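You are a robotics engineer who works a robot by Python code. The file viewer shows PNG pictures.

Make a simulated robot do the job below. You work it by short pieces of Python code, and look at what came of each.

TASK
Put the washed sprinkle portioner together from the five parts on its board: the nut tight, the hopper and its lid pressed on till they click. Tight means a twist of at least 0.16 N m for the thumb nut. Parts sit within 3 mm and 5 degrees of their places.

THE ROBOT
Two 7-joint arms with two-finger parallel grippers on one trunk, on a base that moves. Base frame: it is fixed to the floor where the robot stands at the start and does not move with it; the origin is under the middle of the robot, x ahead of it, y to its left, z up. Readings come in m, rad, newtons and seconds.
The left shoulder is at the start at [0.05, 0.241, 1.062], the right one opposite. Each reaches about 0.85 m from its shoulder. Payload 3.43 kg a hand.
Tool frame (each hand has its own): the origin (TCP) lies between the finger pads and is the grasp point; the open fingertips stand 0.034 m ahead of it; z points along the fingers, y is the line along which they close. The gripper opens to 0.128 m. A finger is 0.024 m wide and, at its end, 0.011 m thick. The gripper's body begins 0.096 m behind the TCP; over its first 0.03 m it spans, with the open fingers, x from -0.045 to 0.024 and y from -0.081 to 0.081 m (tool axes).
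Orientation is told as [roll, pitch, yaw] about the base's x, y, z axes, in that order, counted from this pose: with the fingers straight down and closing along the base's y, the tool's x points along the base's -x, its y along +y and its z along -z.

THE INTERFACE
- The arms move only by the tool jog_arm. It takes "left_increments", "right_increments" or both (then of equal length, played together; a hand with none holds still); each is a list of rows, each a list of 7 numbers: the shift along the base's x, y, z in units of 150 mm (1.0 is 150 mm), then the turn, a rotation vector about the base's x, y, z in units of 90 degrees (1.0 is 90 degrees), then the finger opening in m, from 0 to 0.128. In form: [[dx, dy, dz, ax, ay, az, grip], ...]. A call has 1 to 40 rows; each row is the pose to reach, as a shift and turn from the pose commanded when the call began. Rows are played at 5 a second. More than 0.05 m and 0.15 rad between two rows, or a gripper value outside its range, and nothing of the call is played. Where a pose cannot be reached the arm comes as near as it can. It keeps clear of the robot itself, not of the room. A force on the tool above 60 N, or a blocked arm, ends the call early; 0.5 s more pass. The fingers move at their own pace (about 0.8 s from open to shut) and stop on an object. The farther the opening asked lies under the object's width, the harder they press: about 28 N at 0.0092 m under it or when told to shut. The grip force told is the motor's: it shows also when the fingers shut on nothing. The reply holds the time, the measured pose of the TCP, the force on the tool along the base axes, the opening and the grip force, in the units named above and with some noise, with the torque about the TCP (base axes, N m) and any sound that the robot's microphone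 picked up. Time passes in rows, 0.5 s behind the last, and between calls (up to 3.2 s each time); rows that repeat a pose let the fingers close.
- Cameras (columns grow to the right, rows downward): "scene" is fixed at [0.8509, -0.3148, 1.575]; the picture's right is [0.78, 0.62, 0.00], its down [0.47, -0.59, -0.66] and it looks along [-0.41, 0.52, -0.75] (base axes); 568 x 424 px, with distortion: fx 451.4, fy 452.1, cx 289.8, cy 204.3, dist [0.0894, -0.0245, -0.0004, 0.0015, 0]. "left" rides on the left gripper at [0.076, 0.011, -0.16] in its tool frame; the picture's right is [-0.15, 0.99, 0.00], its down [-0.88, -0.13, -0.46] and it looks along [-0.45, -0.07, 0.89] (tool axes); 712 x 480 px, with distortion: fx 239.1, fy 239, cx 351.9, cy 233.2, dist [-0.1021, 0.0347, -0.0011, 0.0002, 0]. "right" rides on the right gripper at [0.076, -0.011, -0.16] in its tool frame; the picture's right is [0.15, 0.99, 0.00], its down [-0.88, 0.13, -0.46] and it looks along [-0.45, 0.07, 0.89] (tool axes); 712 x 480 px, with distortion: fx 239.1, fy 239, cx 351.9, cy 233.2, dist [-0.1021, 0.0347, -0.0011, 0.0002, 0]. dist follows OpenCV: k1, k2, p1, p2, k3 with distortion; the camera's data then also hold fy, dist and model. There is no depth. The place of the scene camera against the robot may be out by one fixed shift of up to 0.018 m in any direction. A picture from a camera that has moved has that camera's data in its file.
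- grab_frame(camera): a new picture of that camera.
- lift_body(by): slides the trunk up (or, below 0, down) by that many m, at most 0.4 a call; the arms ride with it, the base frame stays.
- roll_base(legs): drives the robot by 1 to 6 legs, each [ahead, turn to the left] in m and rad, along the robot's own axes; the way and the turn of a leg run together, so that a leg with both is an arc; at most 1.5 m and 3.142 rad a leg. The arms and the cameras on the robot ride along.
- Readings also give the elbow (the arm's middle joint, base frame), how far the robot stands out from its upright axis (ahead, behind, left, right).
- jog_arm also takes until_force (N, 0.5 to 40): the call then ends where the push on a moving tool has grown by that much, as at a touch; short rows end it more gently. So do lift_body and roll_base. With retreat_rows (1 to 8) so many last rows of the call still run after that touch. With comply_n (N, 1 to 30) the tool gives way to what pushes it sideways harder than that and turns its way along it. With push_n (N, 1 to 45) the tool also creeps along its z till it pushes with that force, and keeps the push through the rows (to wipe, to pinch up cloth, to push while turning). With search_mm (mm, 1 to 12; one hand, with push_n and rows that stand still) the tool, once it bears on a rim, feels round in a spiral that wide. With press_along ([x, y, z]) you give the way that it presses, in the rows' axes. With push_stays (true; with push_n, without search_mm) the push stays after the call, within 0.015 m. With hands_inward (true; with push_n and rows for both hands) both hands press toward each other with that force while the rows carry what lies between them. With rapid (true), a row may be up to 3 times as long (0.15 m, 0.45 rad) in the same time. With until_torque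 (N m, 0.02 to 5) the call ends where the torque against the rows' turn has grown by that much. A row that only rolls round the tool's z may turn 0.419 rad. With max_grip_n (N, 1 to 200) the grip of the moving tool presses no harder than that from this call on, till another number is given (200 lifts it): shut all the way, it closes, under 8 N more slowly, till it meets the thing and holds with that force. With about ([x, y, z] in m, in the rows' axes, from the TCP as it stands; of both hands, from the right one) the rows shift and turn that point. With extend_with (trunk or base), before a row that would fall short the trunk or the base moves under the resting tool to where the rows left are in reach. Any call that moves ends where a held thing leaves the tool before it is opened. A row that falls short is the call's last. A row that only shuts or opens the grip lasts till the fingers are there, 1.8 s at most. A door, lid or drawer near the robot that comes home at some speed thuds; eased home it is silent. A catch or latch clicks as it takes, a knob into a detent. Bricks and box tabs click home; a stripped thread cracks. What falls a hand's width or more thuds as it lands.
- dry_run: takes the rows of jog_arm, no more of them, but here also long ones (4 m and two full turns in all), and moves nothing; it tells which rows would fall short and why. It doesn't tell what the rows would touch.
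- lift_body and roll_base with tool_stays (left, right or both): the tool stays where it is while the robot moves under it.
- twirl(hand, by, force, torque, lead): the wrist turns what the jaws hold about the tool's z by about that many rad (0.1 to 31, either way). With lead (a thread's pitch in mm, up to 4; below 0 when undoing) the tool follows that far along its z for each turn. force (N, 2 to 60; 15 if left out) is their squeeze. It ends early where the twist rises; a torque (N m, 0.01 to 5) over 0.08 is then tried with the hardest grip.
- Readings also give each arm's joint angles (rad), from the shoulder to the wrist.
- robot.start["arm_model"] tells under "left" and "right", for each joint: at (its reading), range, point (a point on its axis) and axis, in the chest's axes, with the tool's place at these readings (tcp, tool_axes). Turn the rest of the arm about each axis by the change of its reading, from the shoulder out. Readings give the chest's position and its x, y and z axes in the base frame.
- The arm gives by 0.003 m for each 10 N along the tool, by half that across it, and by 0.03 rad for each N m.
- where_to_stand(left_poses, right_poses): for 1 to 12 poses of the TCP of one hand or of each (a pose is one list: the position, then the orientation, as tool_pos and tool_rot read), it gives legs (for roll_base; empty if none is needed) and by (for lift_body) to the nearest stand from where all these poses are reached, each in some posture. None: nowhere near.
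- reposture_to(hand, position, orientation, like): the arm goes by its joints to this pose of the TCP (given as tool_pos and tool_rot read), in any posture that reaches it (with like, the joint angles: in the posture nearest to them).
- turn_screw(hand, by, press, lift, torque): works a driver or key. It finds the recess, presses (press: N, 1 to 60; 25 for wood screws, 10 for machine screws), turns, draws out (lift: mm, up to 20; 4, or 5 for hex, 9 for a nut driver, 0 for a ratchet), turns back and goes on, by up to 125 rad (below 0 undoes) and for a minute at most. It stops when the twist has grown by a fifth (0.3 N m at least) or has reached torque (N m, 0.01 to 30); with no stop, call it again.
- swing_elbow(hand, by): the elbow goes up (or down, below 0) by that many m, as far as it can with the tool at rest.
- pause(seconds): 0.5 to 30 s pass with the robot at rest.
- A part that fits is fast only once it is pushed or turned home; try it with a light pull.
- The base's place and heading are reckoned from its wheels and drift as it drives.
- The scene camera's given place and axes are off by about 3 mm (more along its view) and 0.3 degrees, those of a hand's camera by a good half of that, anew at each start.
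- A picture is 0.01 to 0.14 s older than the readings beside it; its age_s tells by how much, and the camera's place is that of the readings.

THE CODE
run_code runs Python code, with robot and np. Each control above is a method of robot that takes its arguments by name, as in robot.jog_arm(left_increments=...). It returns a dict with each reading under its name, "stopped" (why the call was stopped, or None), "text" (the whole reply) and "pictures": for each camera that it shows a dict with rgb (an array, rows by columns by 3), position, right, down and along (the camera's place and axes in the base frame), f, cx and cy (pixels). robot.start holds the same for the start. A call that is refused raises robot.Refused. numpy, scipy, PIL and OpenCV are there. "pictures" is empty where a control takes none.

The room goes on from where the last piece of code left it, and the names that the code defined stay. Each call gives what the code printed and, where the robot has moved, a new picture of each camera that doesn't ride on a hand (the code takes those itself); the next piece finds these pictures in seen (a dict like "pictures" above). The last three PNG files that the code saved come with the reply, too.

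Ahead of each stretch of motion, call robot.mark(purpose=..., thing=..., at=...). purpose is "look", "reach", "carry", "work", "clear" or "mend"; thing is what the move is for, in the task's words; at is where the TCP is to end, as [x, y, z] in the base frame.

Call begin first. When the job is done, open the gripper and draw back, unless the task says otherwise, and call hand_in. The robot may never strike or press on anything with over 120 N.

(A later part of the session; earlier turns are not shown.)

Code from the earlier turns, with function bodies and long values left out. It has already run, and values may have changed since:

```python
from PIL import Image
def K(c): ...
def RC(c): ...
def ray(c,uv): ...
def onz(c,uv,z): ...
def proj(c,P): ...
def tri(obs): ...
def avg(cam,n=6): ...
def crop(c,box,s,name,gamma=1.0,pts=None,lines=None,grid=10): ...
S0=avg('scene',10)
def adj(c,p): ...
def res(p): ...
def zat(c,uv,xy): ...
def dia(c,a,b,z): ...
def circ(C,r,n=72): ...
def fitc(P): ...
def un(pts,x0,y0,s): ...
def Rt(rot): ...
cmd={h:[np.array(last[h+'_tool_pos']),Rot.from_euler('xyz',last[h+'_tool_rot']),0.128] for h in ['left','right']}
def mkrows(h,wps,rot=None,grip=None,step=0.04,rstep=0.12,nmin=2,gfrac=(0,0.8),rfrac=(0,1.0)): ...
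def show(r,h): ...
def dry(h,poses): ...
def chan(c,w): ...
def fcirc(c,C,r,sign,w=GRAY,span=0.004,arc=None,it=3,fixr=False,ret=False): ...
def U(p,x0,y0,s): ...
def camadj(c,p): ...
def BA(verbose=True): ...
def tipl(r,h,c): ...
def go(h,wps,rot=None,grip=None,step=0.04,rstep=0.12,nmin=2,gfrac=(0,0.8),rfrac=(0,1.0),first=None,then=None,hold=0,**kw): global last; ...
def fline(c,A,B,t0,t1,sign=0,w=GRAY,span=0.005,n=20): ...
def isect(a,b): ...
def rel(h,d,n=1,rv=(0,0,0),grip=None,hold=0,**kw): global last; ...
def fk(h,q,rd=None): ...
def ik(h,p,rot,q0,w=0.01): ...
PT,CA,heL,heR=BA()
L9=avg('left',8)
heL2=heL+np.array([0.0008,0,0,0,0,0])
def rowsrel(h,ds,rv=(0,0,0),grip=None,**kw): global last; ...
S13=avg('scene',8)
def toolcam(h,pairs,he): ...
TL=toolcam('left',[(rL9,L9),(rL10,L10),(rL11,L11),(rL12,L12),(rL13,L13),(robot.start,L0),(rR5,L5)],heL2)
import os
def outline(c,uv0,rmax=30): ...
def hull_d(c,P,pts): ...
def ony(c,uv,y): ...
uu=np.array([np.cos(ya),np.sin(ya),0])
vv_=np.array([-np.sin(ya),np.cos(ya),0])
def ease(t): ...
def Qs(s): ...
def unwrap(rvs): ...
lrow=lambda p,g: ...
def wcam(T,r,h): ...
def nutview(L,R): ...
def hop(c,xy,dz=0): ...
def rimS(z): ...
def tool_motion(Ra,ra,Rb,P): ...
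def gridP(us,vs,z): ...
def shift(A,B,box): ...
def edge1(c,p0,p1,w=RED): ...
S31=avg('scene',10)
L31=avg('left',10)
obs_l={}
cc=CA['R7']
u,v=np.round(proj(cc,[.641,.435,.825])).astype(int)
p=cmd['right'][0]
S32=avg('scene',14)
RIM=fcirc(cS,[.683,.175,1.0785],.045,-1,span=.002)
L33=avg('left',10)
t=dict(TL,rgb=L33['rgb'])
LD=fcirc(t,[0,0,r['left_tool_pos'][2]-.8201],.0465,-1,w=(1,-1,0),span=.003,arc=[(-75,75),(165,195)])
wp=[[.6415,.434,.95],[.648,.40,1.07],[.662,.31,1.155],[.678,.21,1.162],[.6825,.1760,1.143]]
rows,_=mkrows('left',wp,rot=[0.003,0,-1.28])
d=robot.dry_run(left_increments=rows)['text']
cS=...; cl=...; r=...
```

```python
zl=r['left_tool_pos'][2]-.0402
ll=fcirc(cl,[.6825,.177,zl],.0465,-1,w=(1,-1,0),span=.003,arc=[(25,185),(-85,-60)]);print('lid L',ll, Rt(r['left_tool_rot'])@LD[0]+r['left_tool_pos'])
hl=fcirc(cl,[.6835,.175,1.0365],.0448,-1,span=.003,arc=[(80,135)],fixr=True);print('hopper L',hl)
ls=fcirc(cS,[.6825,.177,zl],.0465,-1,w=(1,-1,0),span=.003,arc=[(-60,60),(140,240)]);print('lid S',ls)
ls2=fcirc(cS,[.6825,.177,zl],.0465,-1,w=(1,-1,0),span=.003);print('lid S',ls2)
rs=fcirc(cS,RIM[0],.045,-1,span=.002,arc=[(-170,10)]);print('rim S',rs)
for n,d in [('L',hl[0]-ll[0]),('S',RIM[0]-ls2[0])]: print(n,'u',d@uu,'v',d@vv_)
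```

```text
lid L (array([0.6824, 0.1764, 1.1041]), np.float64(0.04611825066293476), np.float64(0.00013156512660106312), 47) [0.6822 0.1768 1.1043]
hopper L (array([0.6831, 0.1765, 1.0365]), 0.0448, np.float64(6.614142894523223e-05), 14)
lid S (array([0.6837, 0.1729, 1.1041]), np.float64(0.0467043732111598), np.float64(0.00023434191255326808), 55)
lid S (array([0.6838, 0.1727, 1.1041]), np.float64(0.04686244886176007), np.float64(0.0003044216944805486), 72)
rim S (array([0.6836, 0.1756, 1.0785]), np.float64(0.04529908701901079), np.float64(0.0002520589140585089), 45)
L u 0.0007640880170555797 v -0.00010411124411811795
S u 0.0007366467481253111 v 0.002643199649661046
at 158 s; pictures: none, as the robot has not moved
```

```python
d=.0007*uu+.0002*vv_
r=rowsrel('left',[[d[0],d[1],-z] for z in (.004,.008,.011,.014,.017,.020,.023,.026,.029,.032)],until_force=7)
L35=avg('left',10);r35=r;S35=avg('scene',14)
cl=dict(wcam(TL,r,'left'),rgb=L35['rgb']);cS=dict(CA['S'],rgb=S35['rgb'])
crop(cl,(260,70,450,270),5,'a.png',0.8)
crop(S35,(355,130,450,255),10,'b.png',0.8)
```

```text
t 160.1 stopped: stopped in row 9 (left hand): the force on the tool changed by as much as was asked; the commanded pose now lies on the row's line, as far along as the tool got
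   tool_pos [0.6825, 0.1759, 1.1245]
   tool_rot [-0.001, -0.004, -1.283]
   contact_force [-0.1, -0.4, 0.8]
   torque [-0.01, 0.05, -0.01]
   grip_width 0.0283
   gripper_force 27.9
   joint angles [1.911, -0.131, -1.489, 0.88, 1.815, -1.806, -0.579]
   elbow [0.4492, 0.3481, 1.2859]
  > left joints allow a turn about the tool's z of: [2.443, -3.665]
  > chest position: [0.1941, 0.0646, 1.1816]
  > stopped in row 9 (left hand): the force on the tool changed by as much as was asked; the commanded pose now lies on the row's line, as far along as the tool got
at 160 s; pictures: scene, a.png, b.png
```

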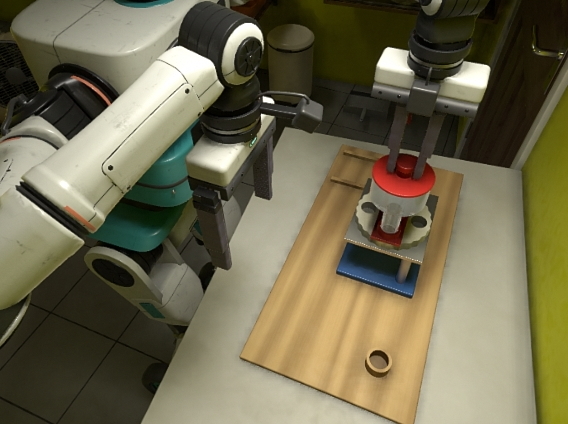

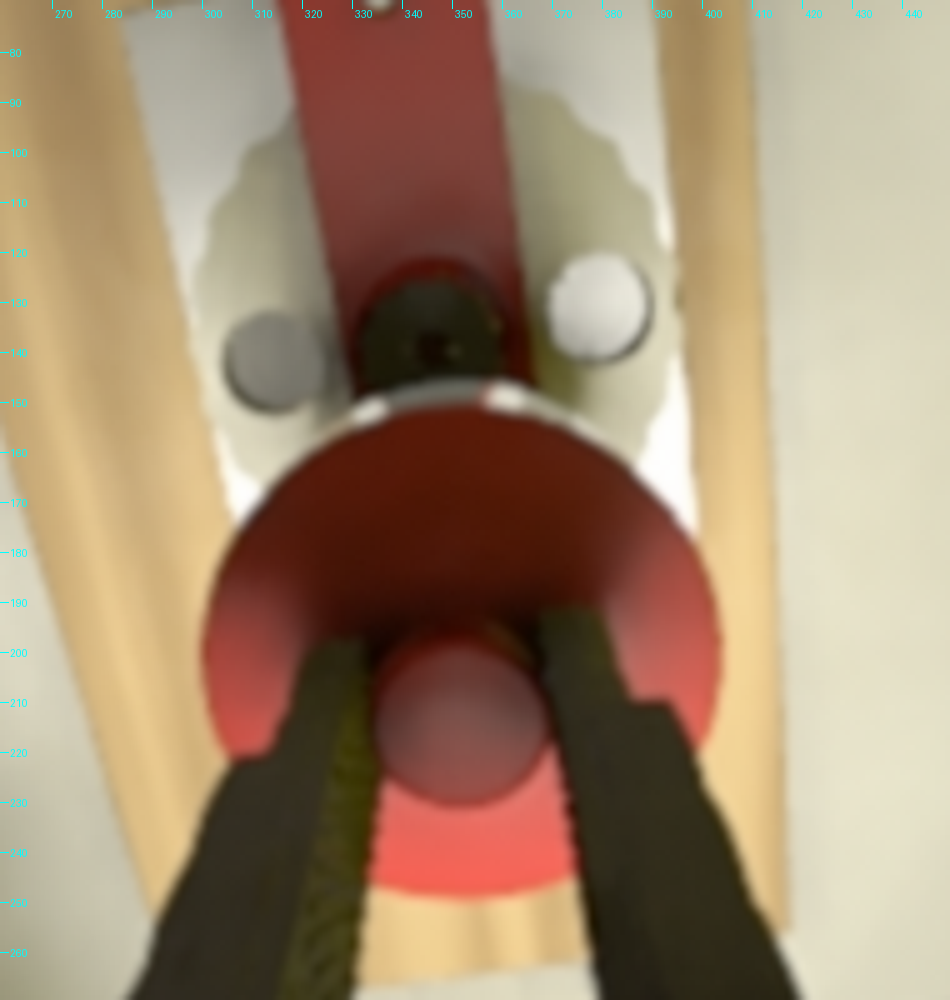

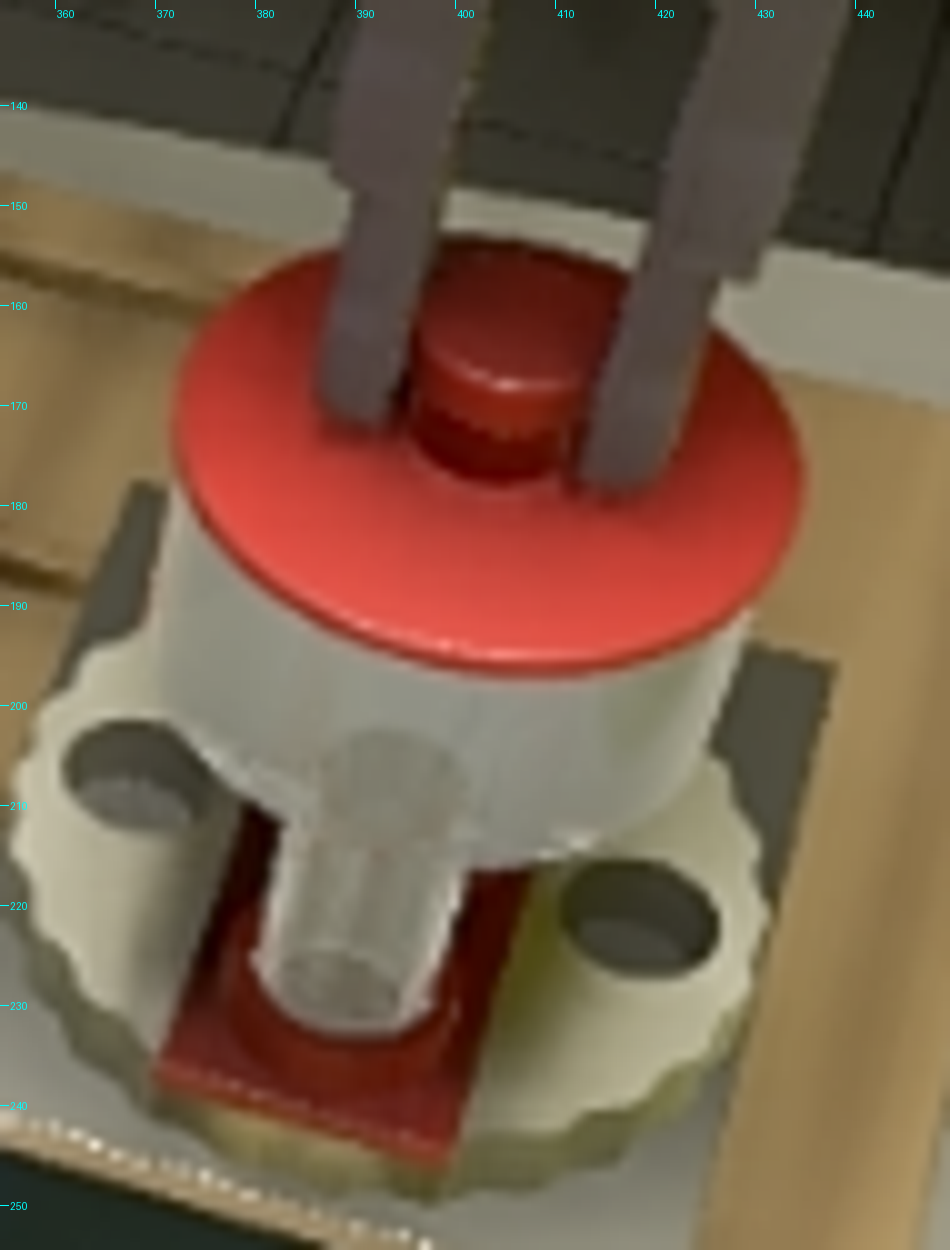

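```python
robot.mark(purpose='work',thing='lid: press home till it clicks',at=[0.6825,0.176,1.122])
r=rowsrel('left',[[0,0,-z] for z in (.002,.004,.006,.0075,.009,.0105,.012,.012)],until_force=22)
L36=avg('left',10);r36=r;S36=avg('scene',14)
print('lid shift',shift(S35,S36,(385,188,425,202)),'hopper',shift(S35,S36,(400,208,420,220)))
crop(S36,(355,130,450,255),10,'b.png',0.8)
```

```text
t 161.8 stopped: None
   tool_pos [0.6839, 0.1767, 1.1227]
   tool_rot [0.004, -0.007, -1.284]
   contact_force [1.4, -0.4, 22.1]
   torque [0.01, 0.14, -0.05]
   grip_width 0.0283
   gripper_force 28.1
   joint angles [1.904, -0.129, -1.487, 0.885, 1.808, -1.801, -0.579]
   elbow [0.4524, 0.3513, 1.2811]
  > left joints allow a turn about the tool's z of: [2.443, -3.665]
  > chest position: [0.1927, 0.0646, 1.1824]
  > heard: snap
lid shift [-0.11  0.87] hopper [0.1  0.01]
at 162 s; pictures: scene, b.png
```

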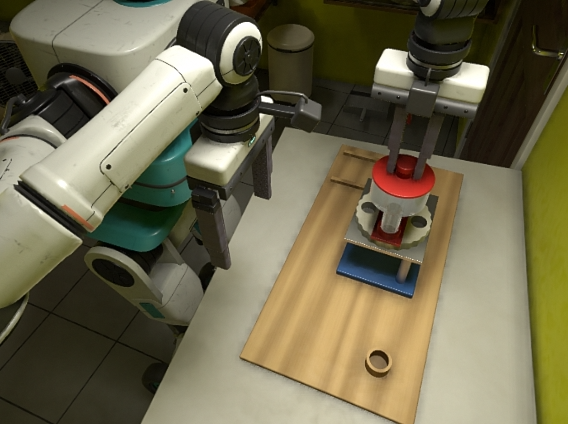

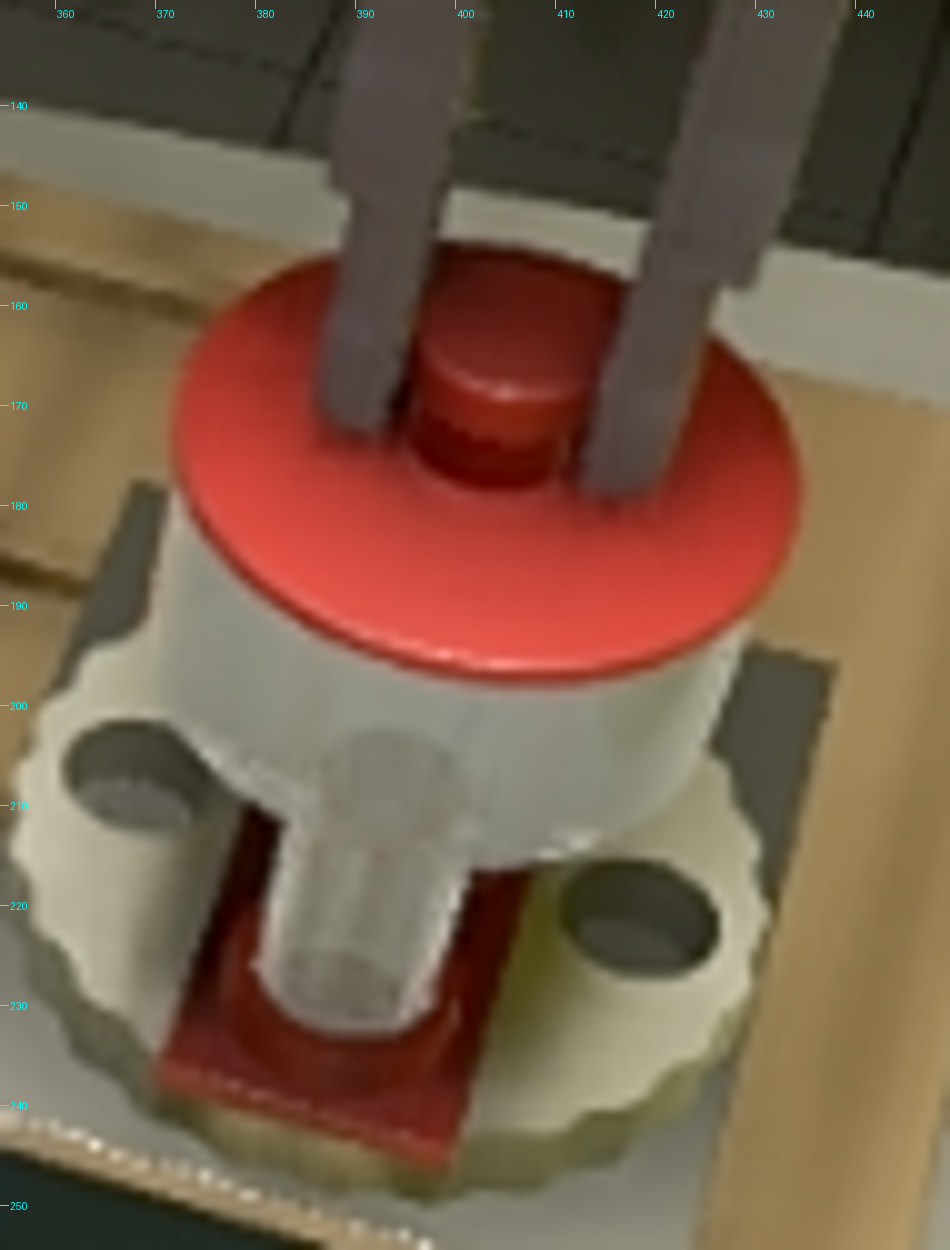

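```python
robot.mark(purpose='work',thing='lid: try with a light pull',at=[0.683,0.176,1.126])
r=rel('left',[0,0,.0125],n=4,hold=1)
L37=avg('left',10);r37=r;S37=avg('scene',14)
bend=lambda S:np.mean([edge1(S,(u,235+(u-372)*.3),(u,244+(u-372)*.3),w=(1,-1,0))[1] for u in range(372,395)]).round(2)
print('lid shift',shift(S36,S37,(385,188,425,202)),'hopper',shift(S36,S37,(400,208,410,220)),'bridge',bend(S36),bend(S37))
print('hand cam hopper',shift(L36,L37,(335,141,368,149)),'lid',shift(L36,L37,(295,180,315,215)))
im=Image.new('RGB',(1600,1100))
for i,S in enumerate([S36,S37]):
    crop(S,(360,145,440,255),10,'t.png',0.7);im.paste(Image.open('t.png'),(800*i,0))
os.remove('t.png');im.save('a.png')
```

```text
t 162.9 stopped: None
   tool_pos [0.6842, 0.1764, 1.1235]
   tool_rot [-0.001, -0.003, -1.282]
   contact_force [-0.4, -0.7, -1.7]
   torque [-0.07, -0.03, -0.03]
   grip_width 0.0283
   gripper_force 27.6
   joint angles [1.904, -0.131, -1.482, 0.878, 1.806, -1.808, -0.579]
   elbow [0.4506, 0.349, 1.281]
  > left joints allow a turn about the tool's z of: [2.443, -3.665]
  > chest position: [0.1958, 0.0652, 1.1826]
lid shift [0.37 0.04] hopper [0.01 0.09] bridge 242.4 242.5
hand cam hopper [0.05 0.03] lid [ 0.02 -0.16]
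at 163 s; pictures: scene, a.png
```

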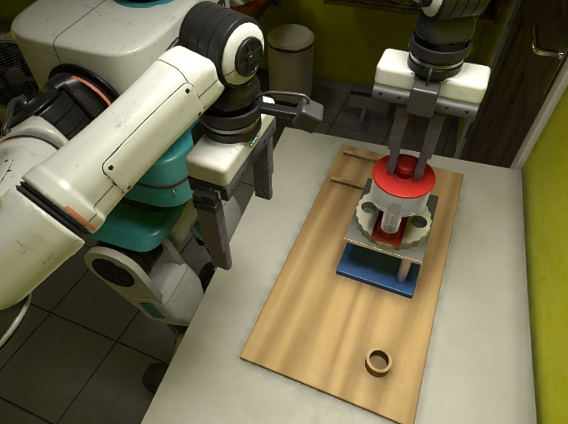

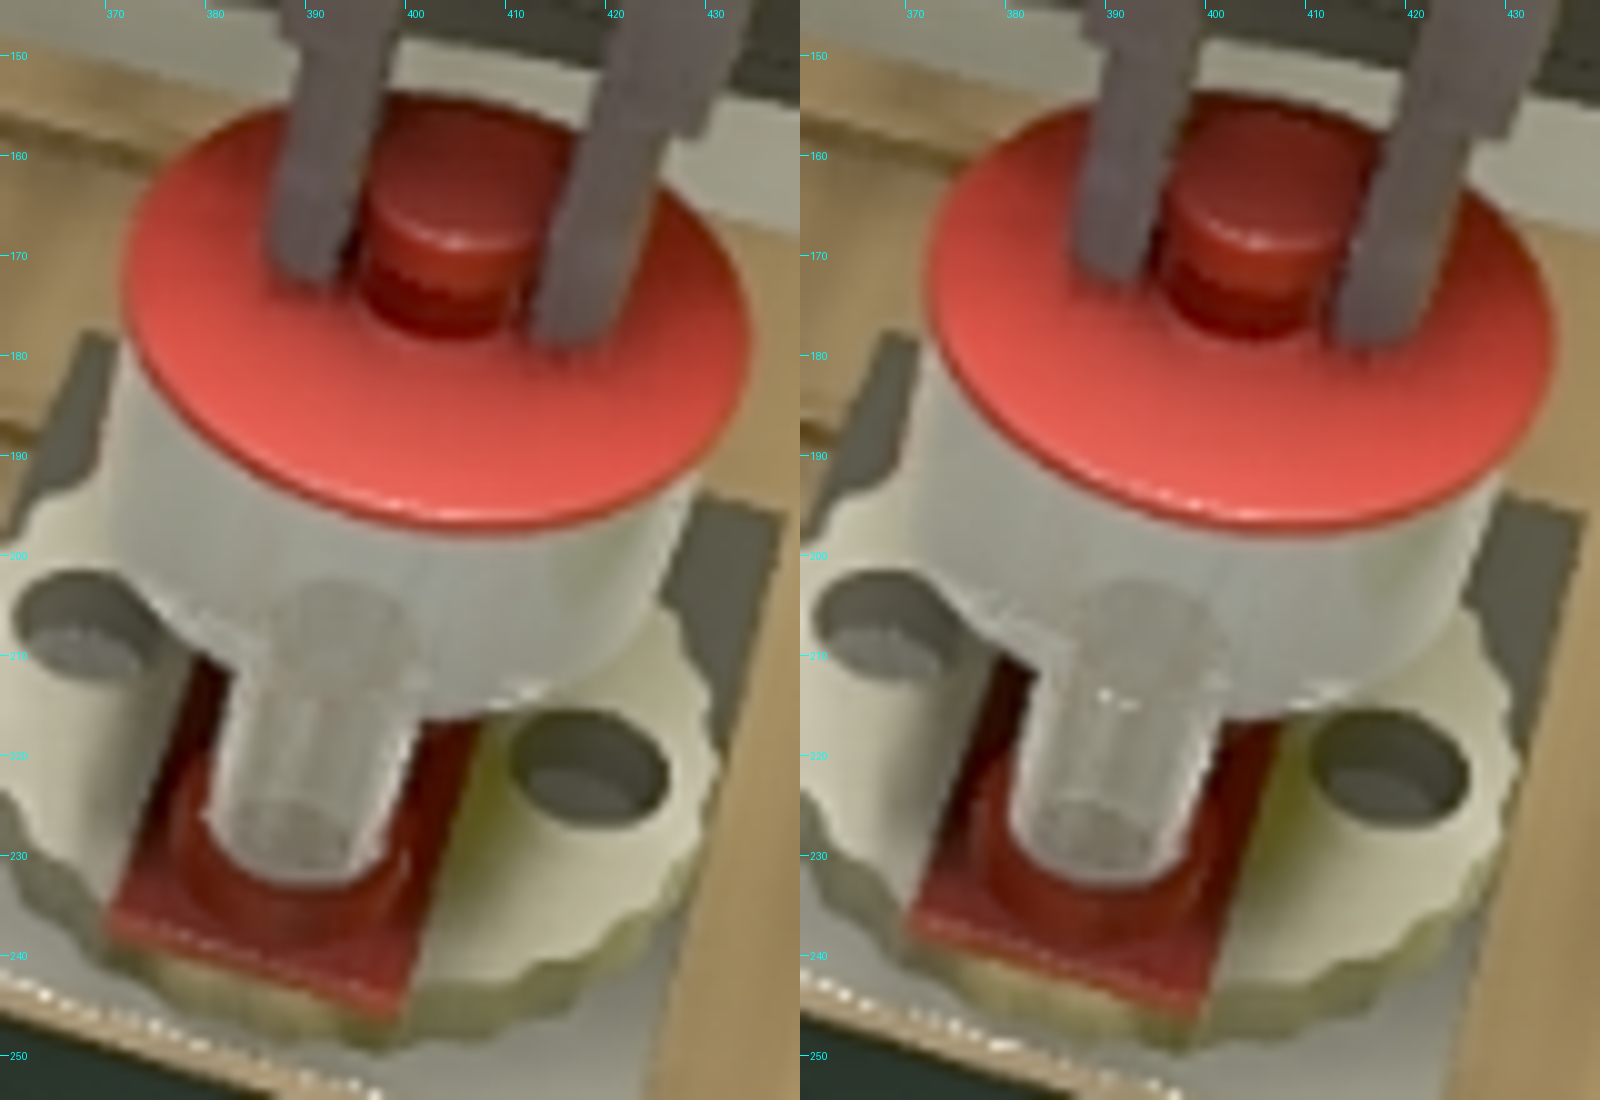

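```python
r=rel('left',[0,0,.0028],n=2,hold=1)
L38=avg('left',10);S38=avg('scene',14)
print('lid shift',shift(S37,S38,(385,188,425,202)),'hopper',shift(S37,S38,(400,208,410,220)),'bridge',bend(S37),bend(S38))
print('hand cam hopper',shift(L37,L38,(335,141,368,149)),'lid',shift(L37,L38,(295,180,315,215)))
im=Image.new('RGB',(1600,1100))
for i,S in enumerate([S37,S38]):
    crop(S,(360,145,440,255),10,'t.png',0.7);im.paste(Image.open('t.png'),(800*i,0))
os.remove('t.png');im.save('a.png')
```

```text
t 163.7 stopped: None
   tool_pos [0.6833, 0.176, 1.1259]
   tool_rot [-0.003, -0.004, -1.284]
   contact_force [0.0, -0.5, -1.6]
   torque [-0.14, -0.04, 0.0]
   grip_width 0.0283
   gripper_force 28.2
   joint angles [1.908, -0.136, -1.48, 0.866, 1.808, -1.815, -0.586]
   elbow [0.4483, 0.3514, 1.2859]
  > left joints allow a turn about the tool's z of: [2.443, -3.665]
  > chest position: [0.1958, 0.065, 1.1828]
lid shift [ 0.23 -1.38] hopper [ 0.01 -1.4 ] bridge 242.5 241.57
hand cam hopper [0.03 0.04] lid [ 0.03 -0.19]
at 164 s; pictures: scene, a.png
```

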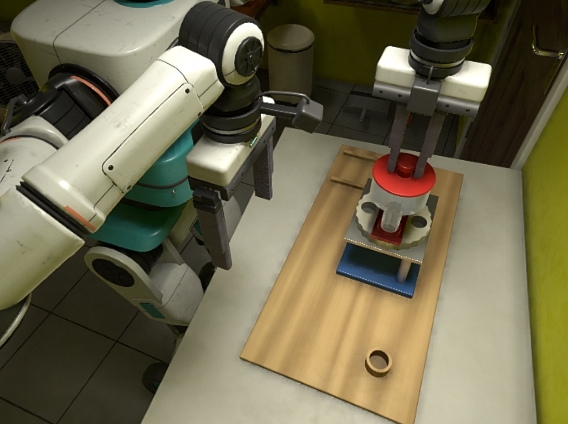

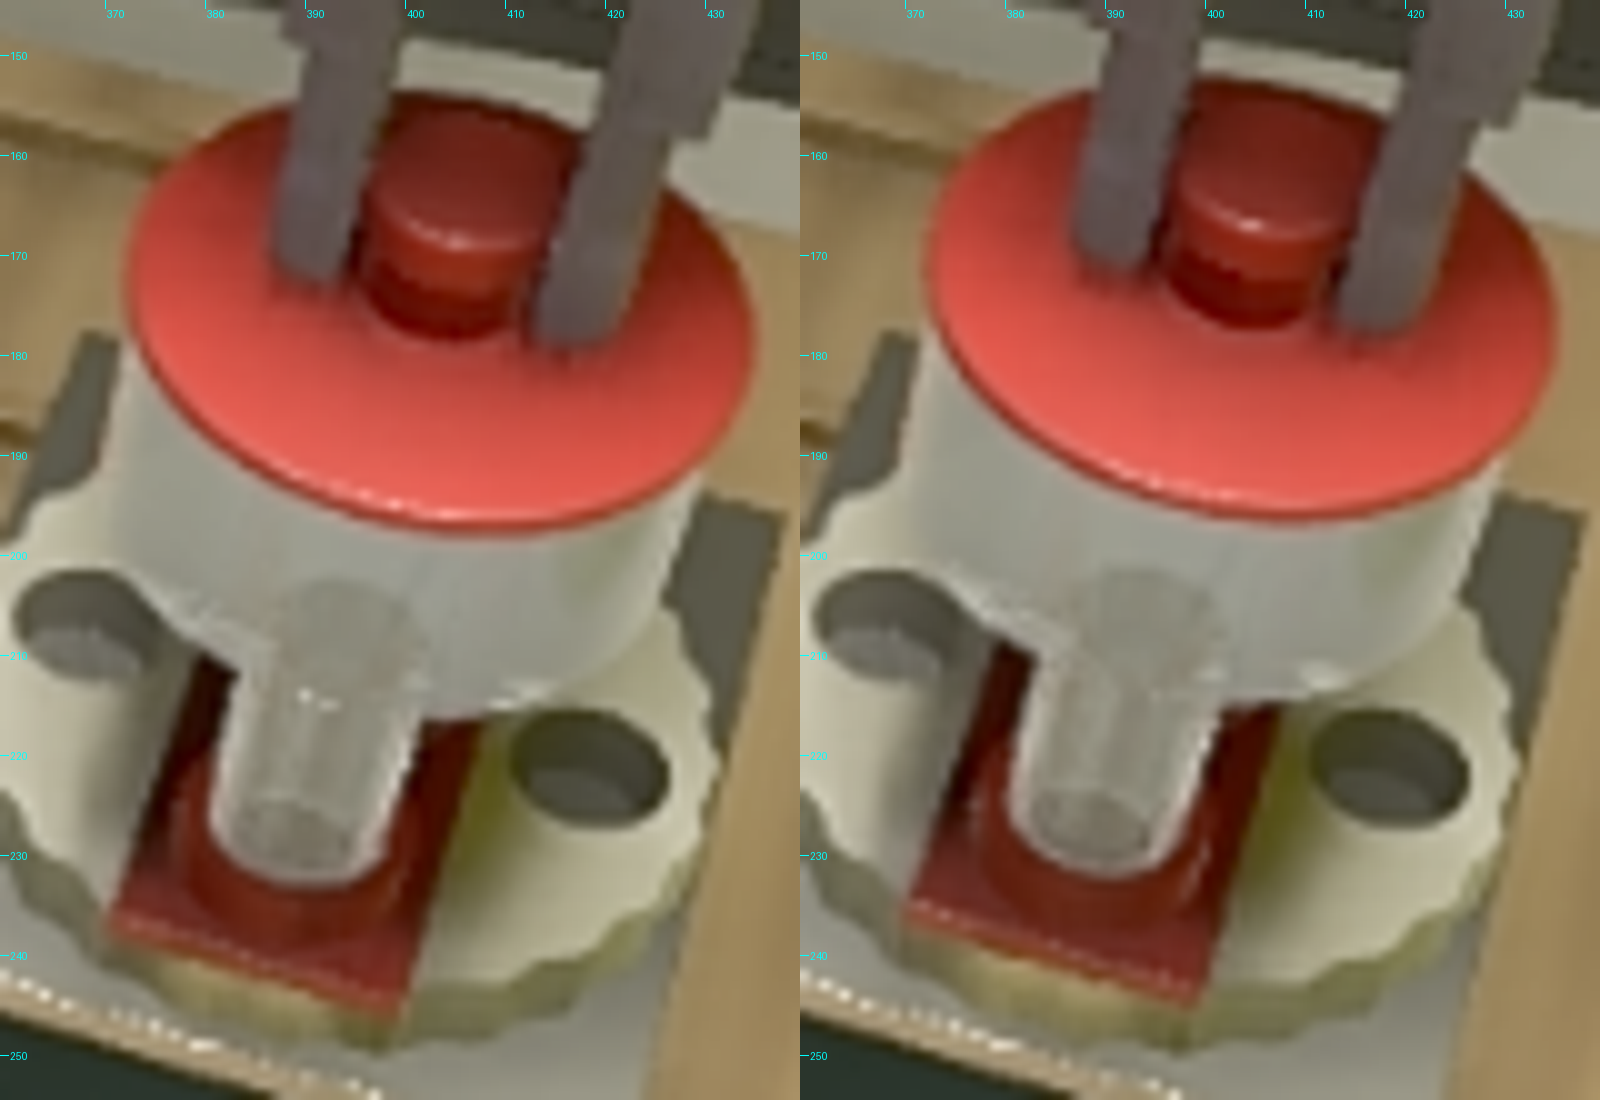

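```python
robot.mark(purpose='work',thing='lid: press back onto its seat',at=[0.6835,0.1762,1.1228])
r=rel('left',[0,0,-.006],n=3)
robot.mark(purpose='clear',thing='lid',at=[0.56,0.40,1.15])
p=cmd['left'][0]
r=go('left',[p+[-.001,.003,.04],p+[-.03,.07,.05],[.56,.40,1.15]],first=0.06)
S39=avg('scene',14);print('bridge',bend(S13),bend(S32),bend(S39),'lid vs pressed',shift(S36,S39,(385,188,425,202)))
print('stand moved',shift(S0,S39,(332,262,360,285)),shift(S0,S39,(390,280,420,302)),'board',shift(S0,S39,(232,345,255,368)))
cS=dict(CA['S'],rgb=S39['rgb']);print(fcirc(cS,[.684,.174,1.080],.0465,-1,w=(1,-1,0),span=.003))
crop(S39,(325,135,460,305),7,'a.png',0.8)
```

```text
t 164.6 stopped: None
   tool_pos [0.6827, 0.1758, 1.1227]
   tool_rot [0.002, -0.005, -1.285]
   contact_force [0.2, -2.3, 4.9]
   torque [-0.09, -0.12, -0.02]
   grip_width 0.0283
   gripper_force 27.6
   joint angles [1.901, -0.127, -1.48, 0.888, 1.803, -1.806, -0.574]
   elbow [0.4489, 0.3506, 1.2826]
  > left joints allow a turn about the tool's z of: [2.443, -3.665]
  > chest position: [0.1944, 0.0635, 1.1819]
t 168.2 stopped: None
   tool_pos [0.5597, 0.401, 1.1487]
   tool_rot [0.002, -0.003, -1.284]
   contact_force [0.2, -0.3, -0.1]
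   torque [0.03, 0.02, -0.01]
   grip_width 0.0596
   gripper_force 0.0
   joint angles [2.028, 0.663, -1.566, 1.576, 1.943, -1.847, -0.667]
   elbow [0.3163, 0.5498, 1.2957]
  > left joints allow a turn about the tool's z of: [2.269, -4.014]
  > chest position: [0.194, 0.0648, 1.1835]
bridge 241.84 242.23 242.54 lid vs pressed [0.36 0.06]
stand moved [-0.06 -0.1 ] [-0.28 -0.13] board [-0.27 -0.14]
(array([0.6834, 0.1767, 1.08  ]), np.float64(0.047294557147514266), np.float64(0.00034124718243856364), 72)
at 168 s; pictures: scene, a.png
```

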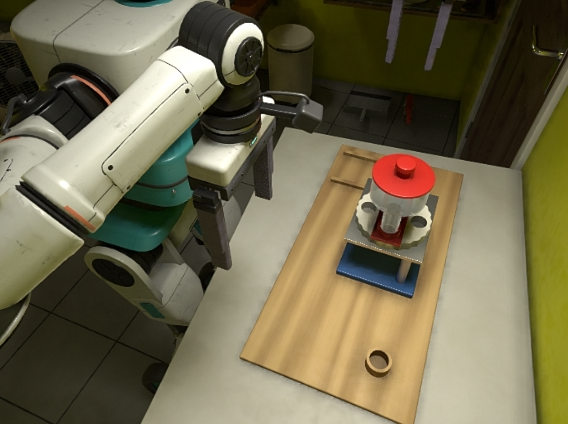

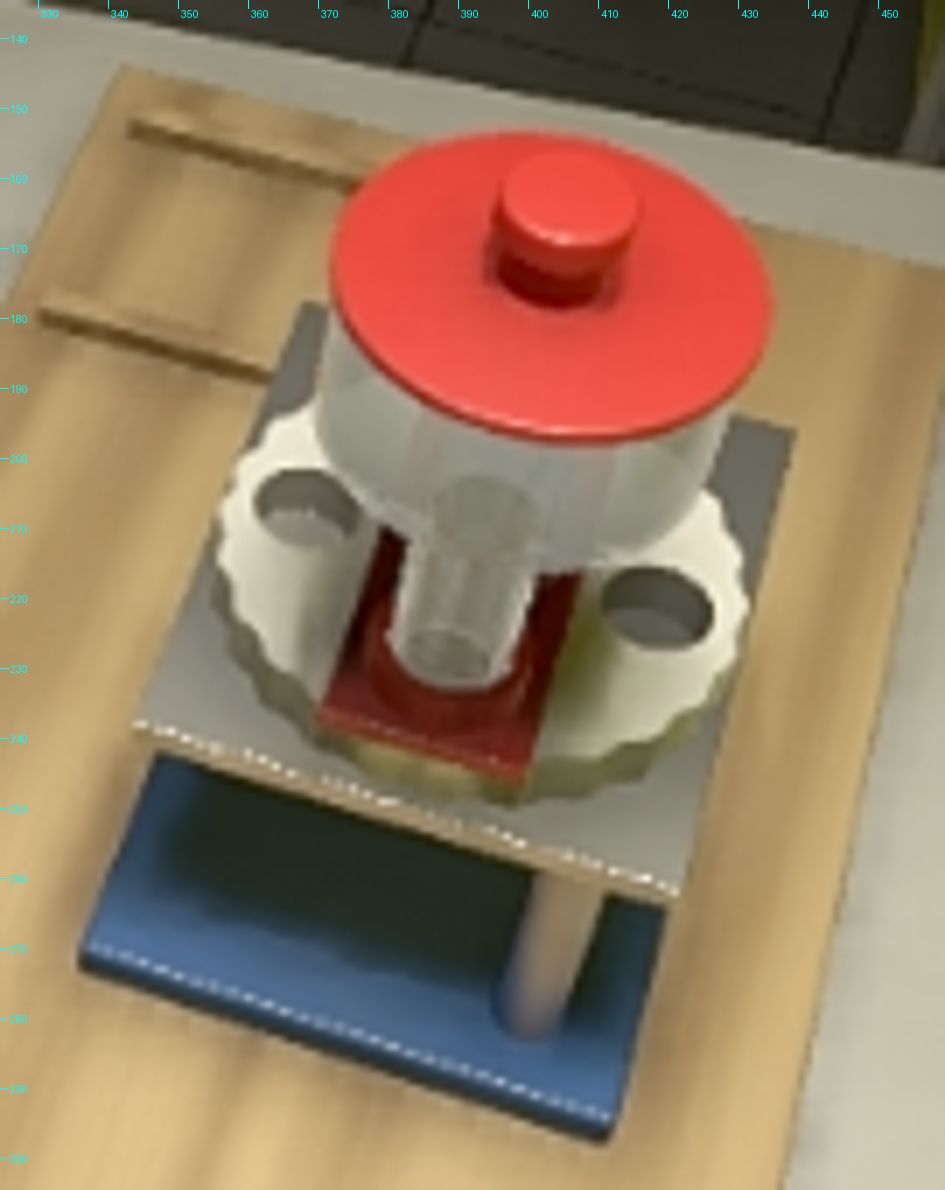

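Request:
hand_in()

```text
Handed in.
```

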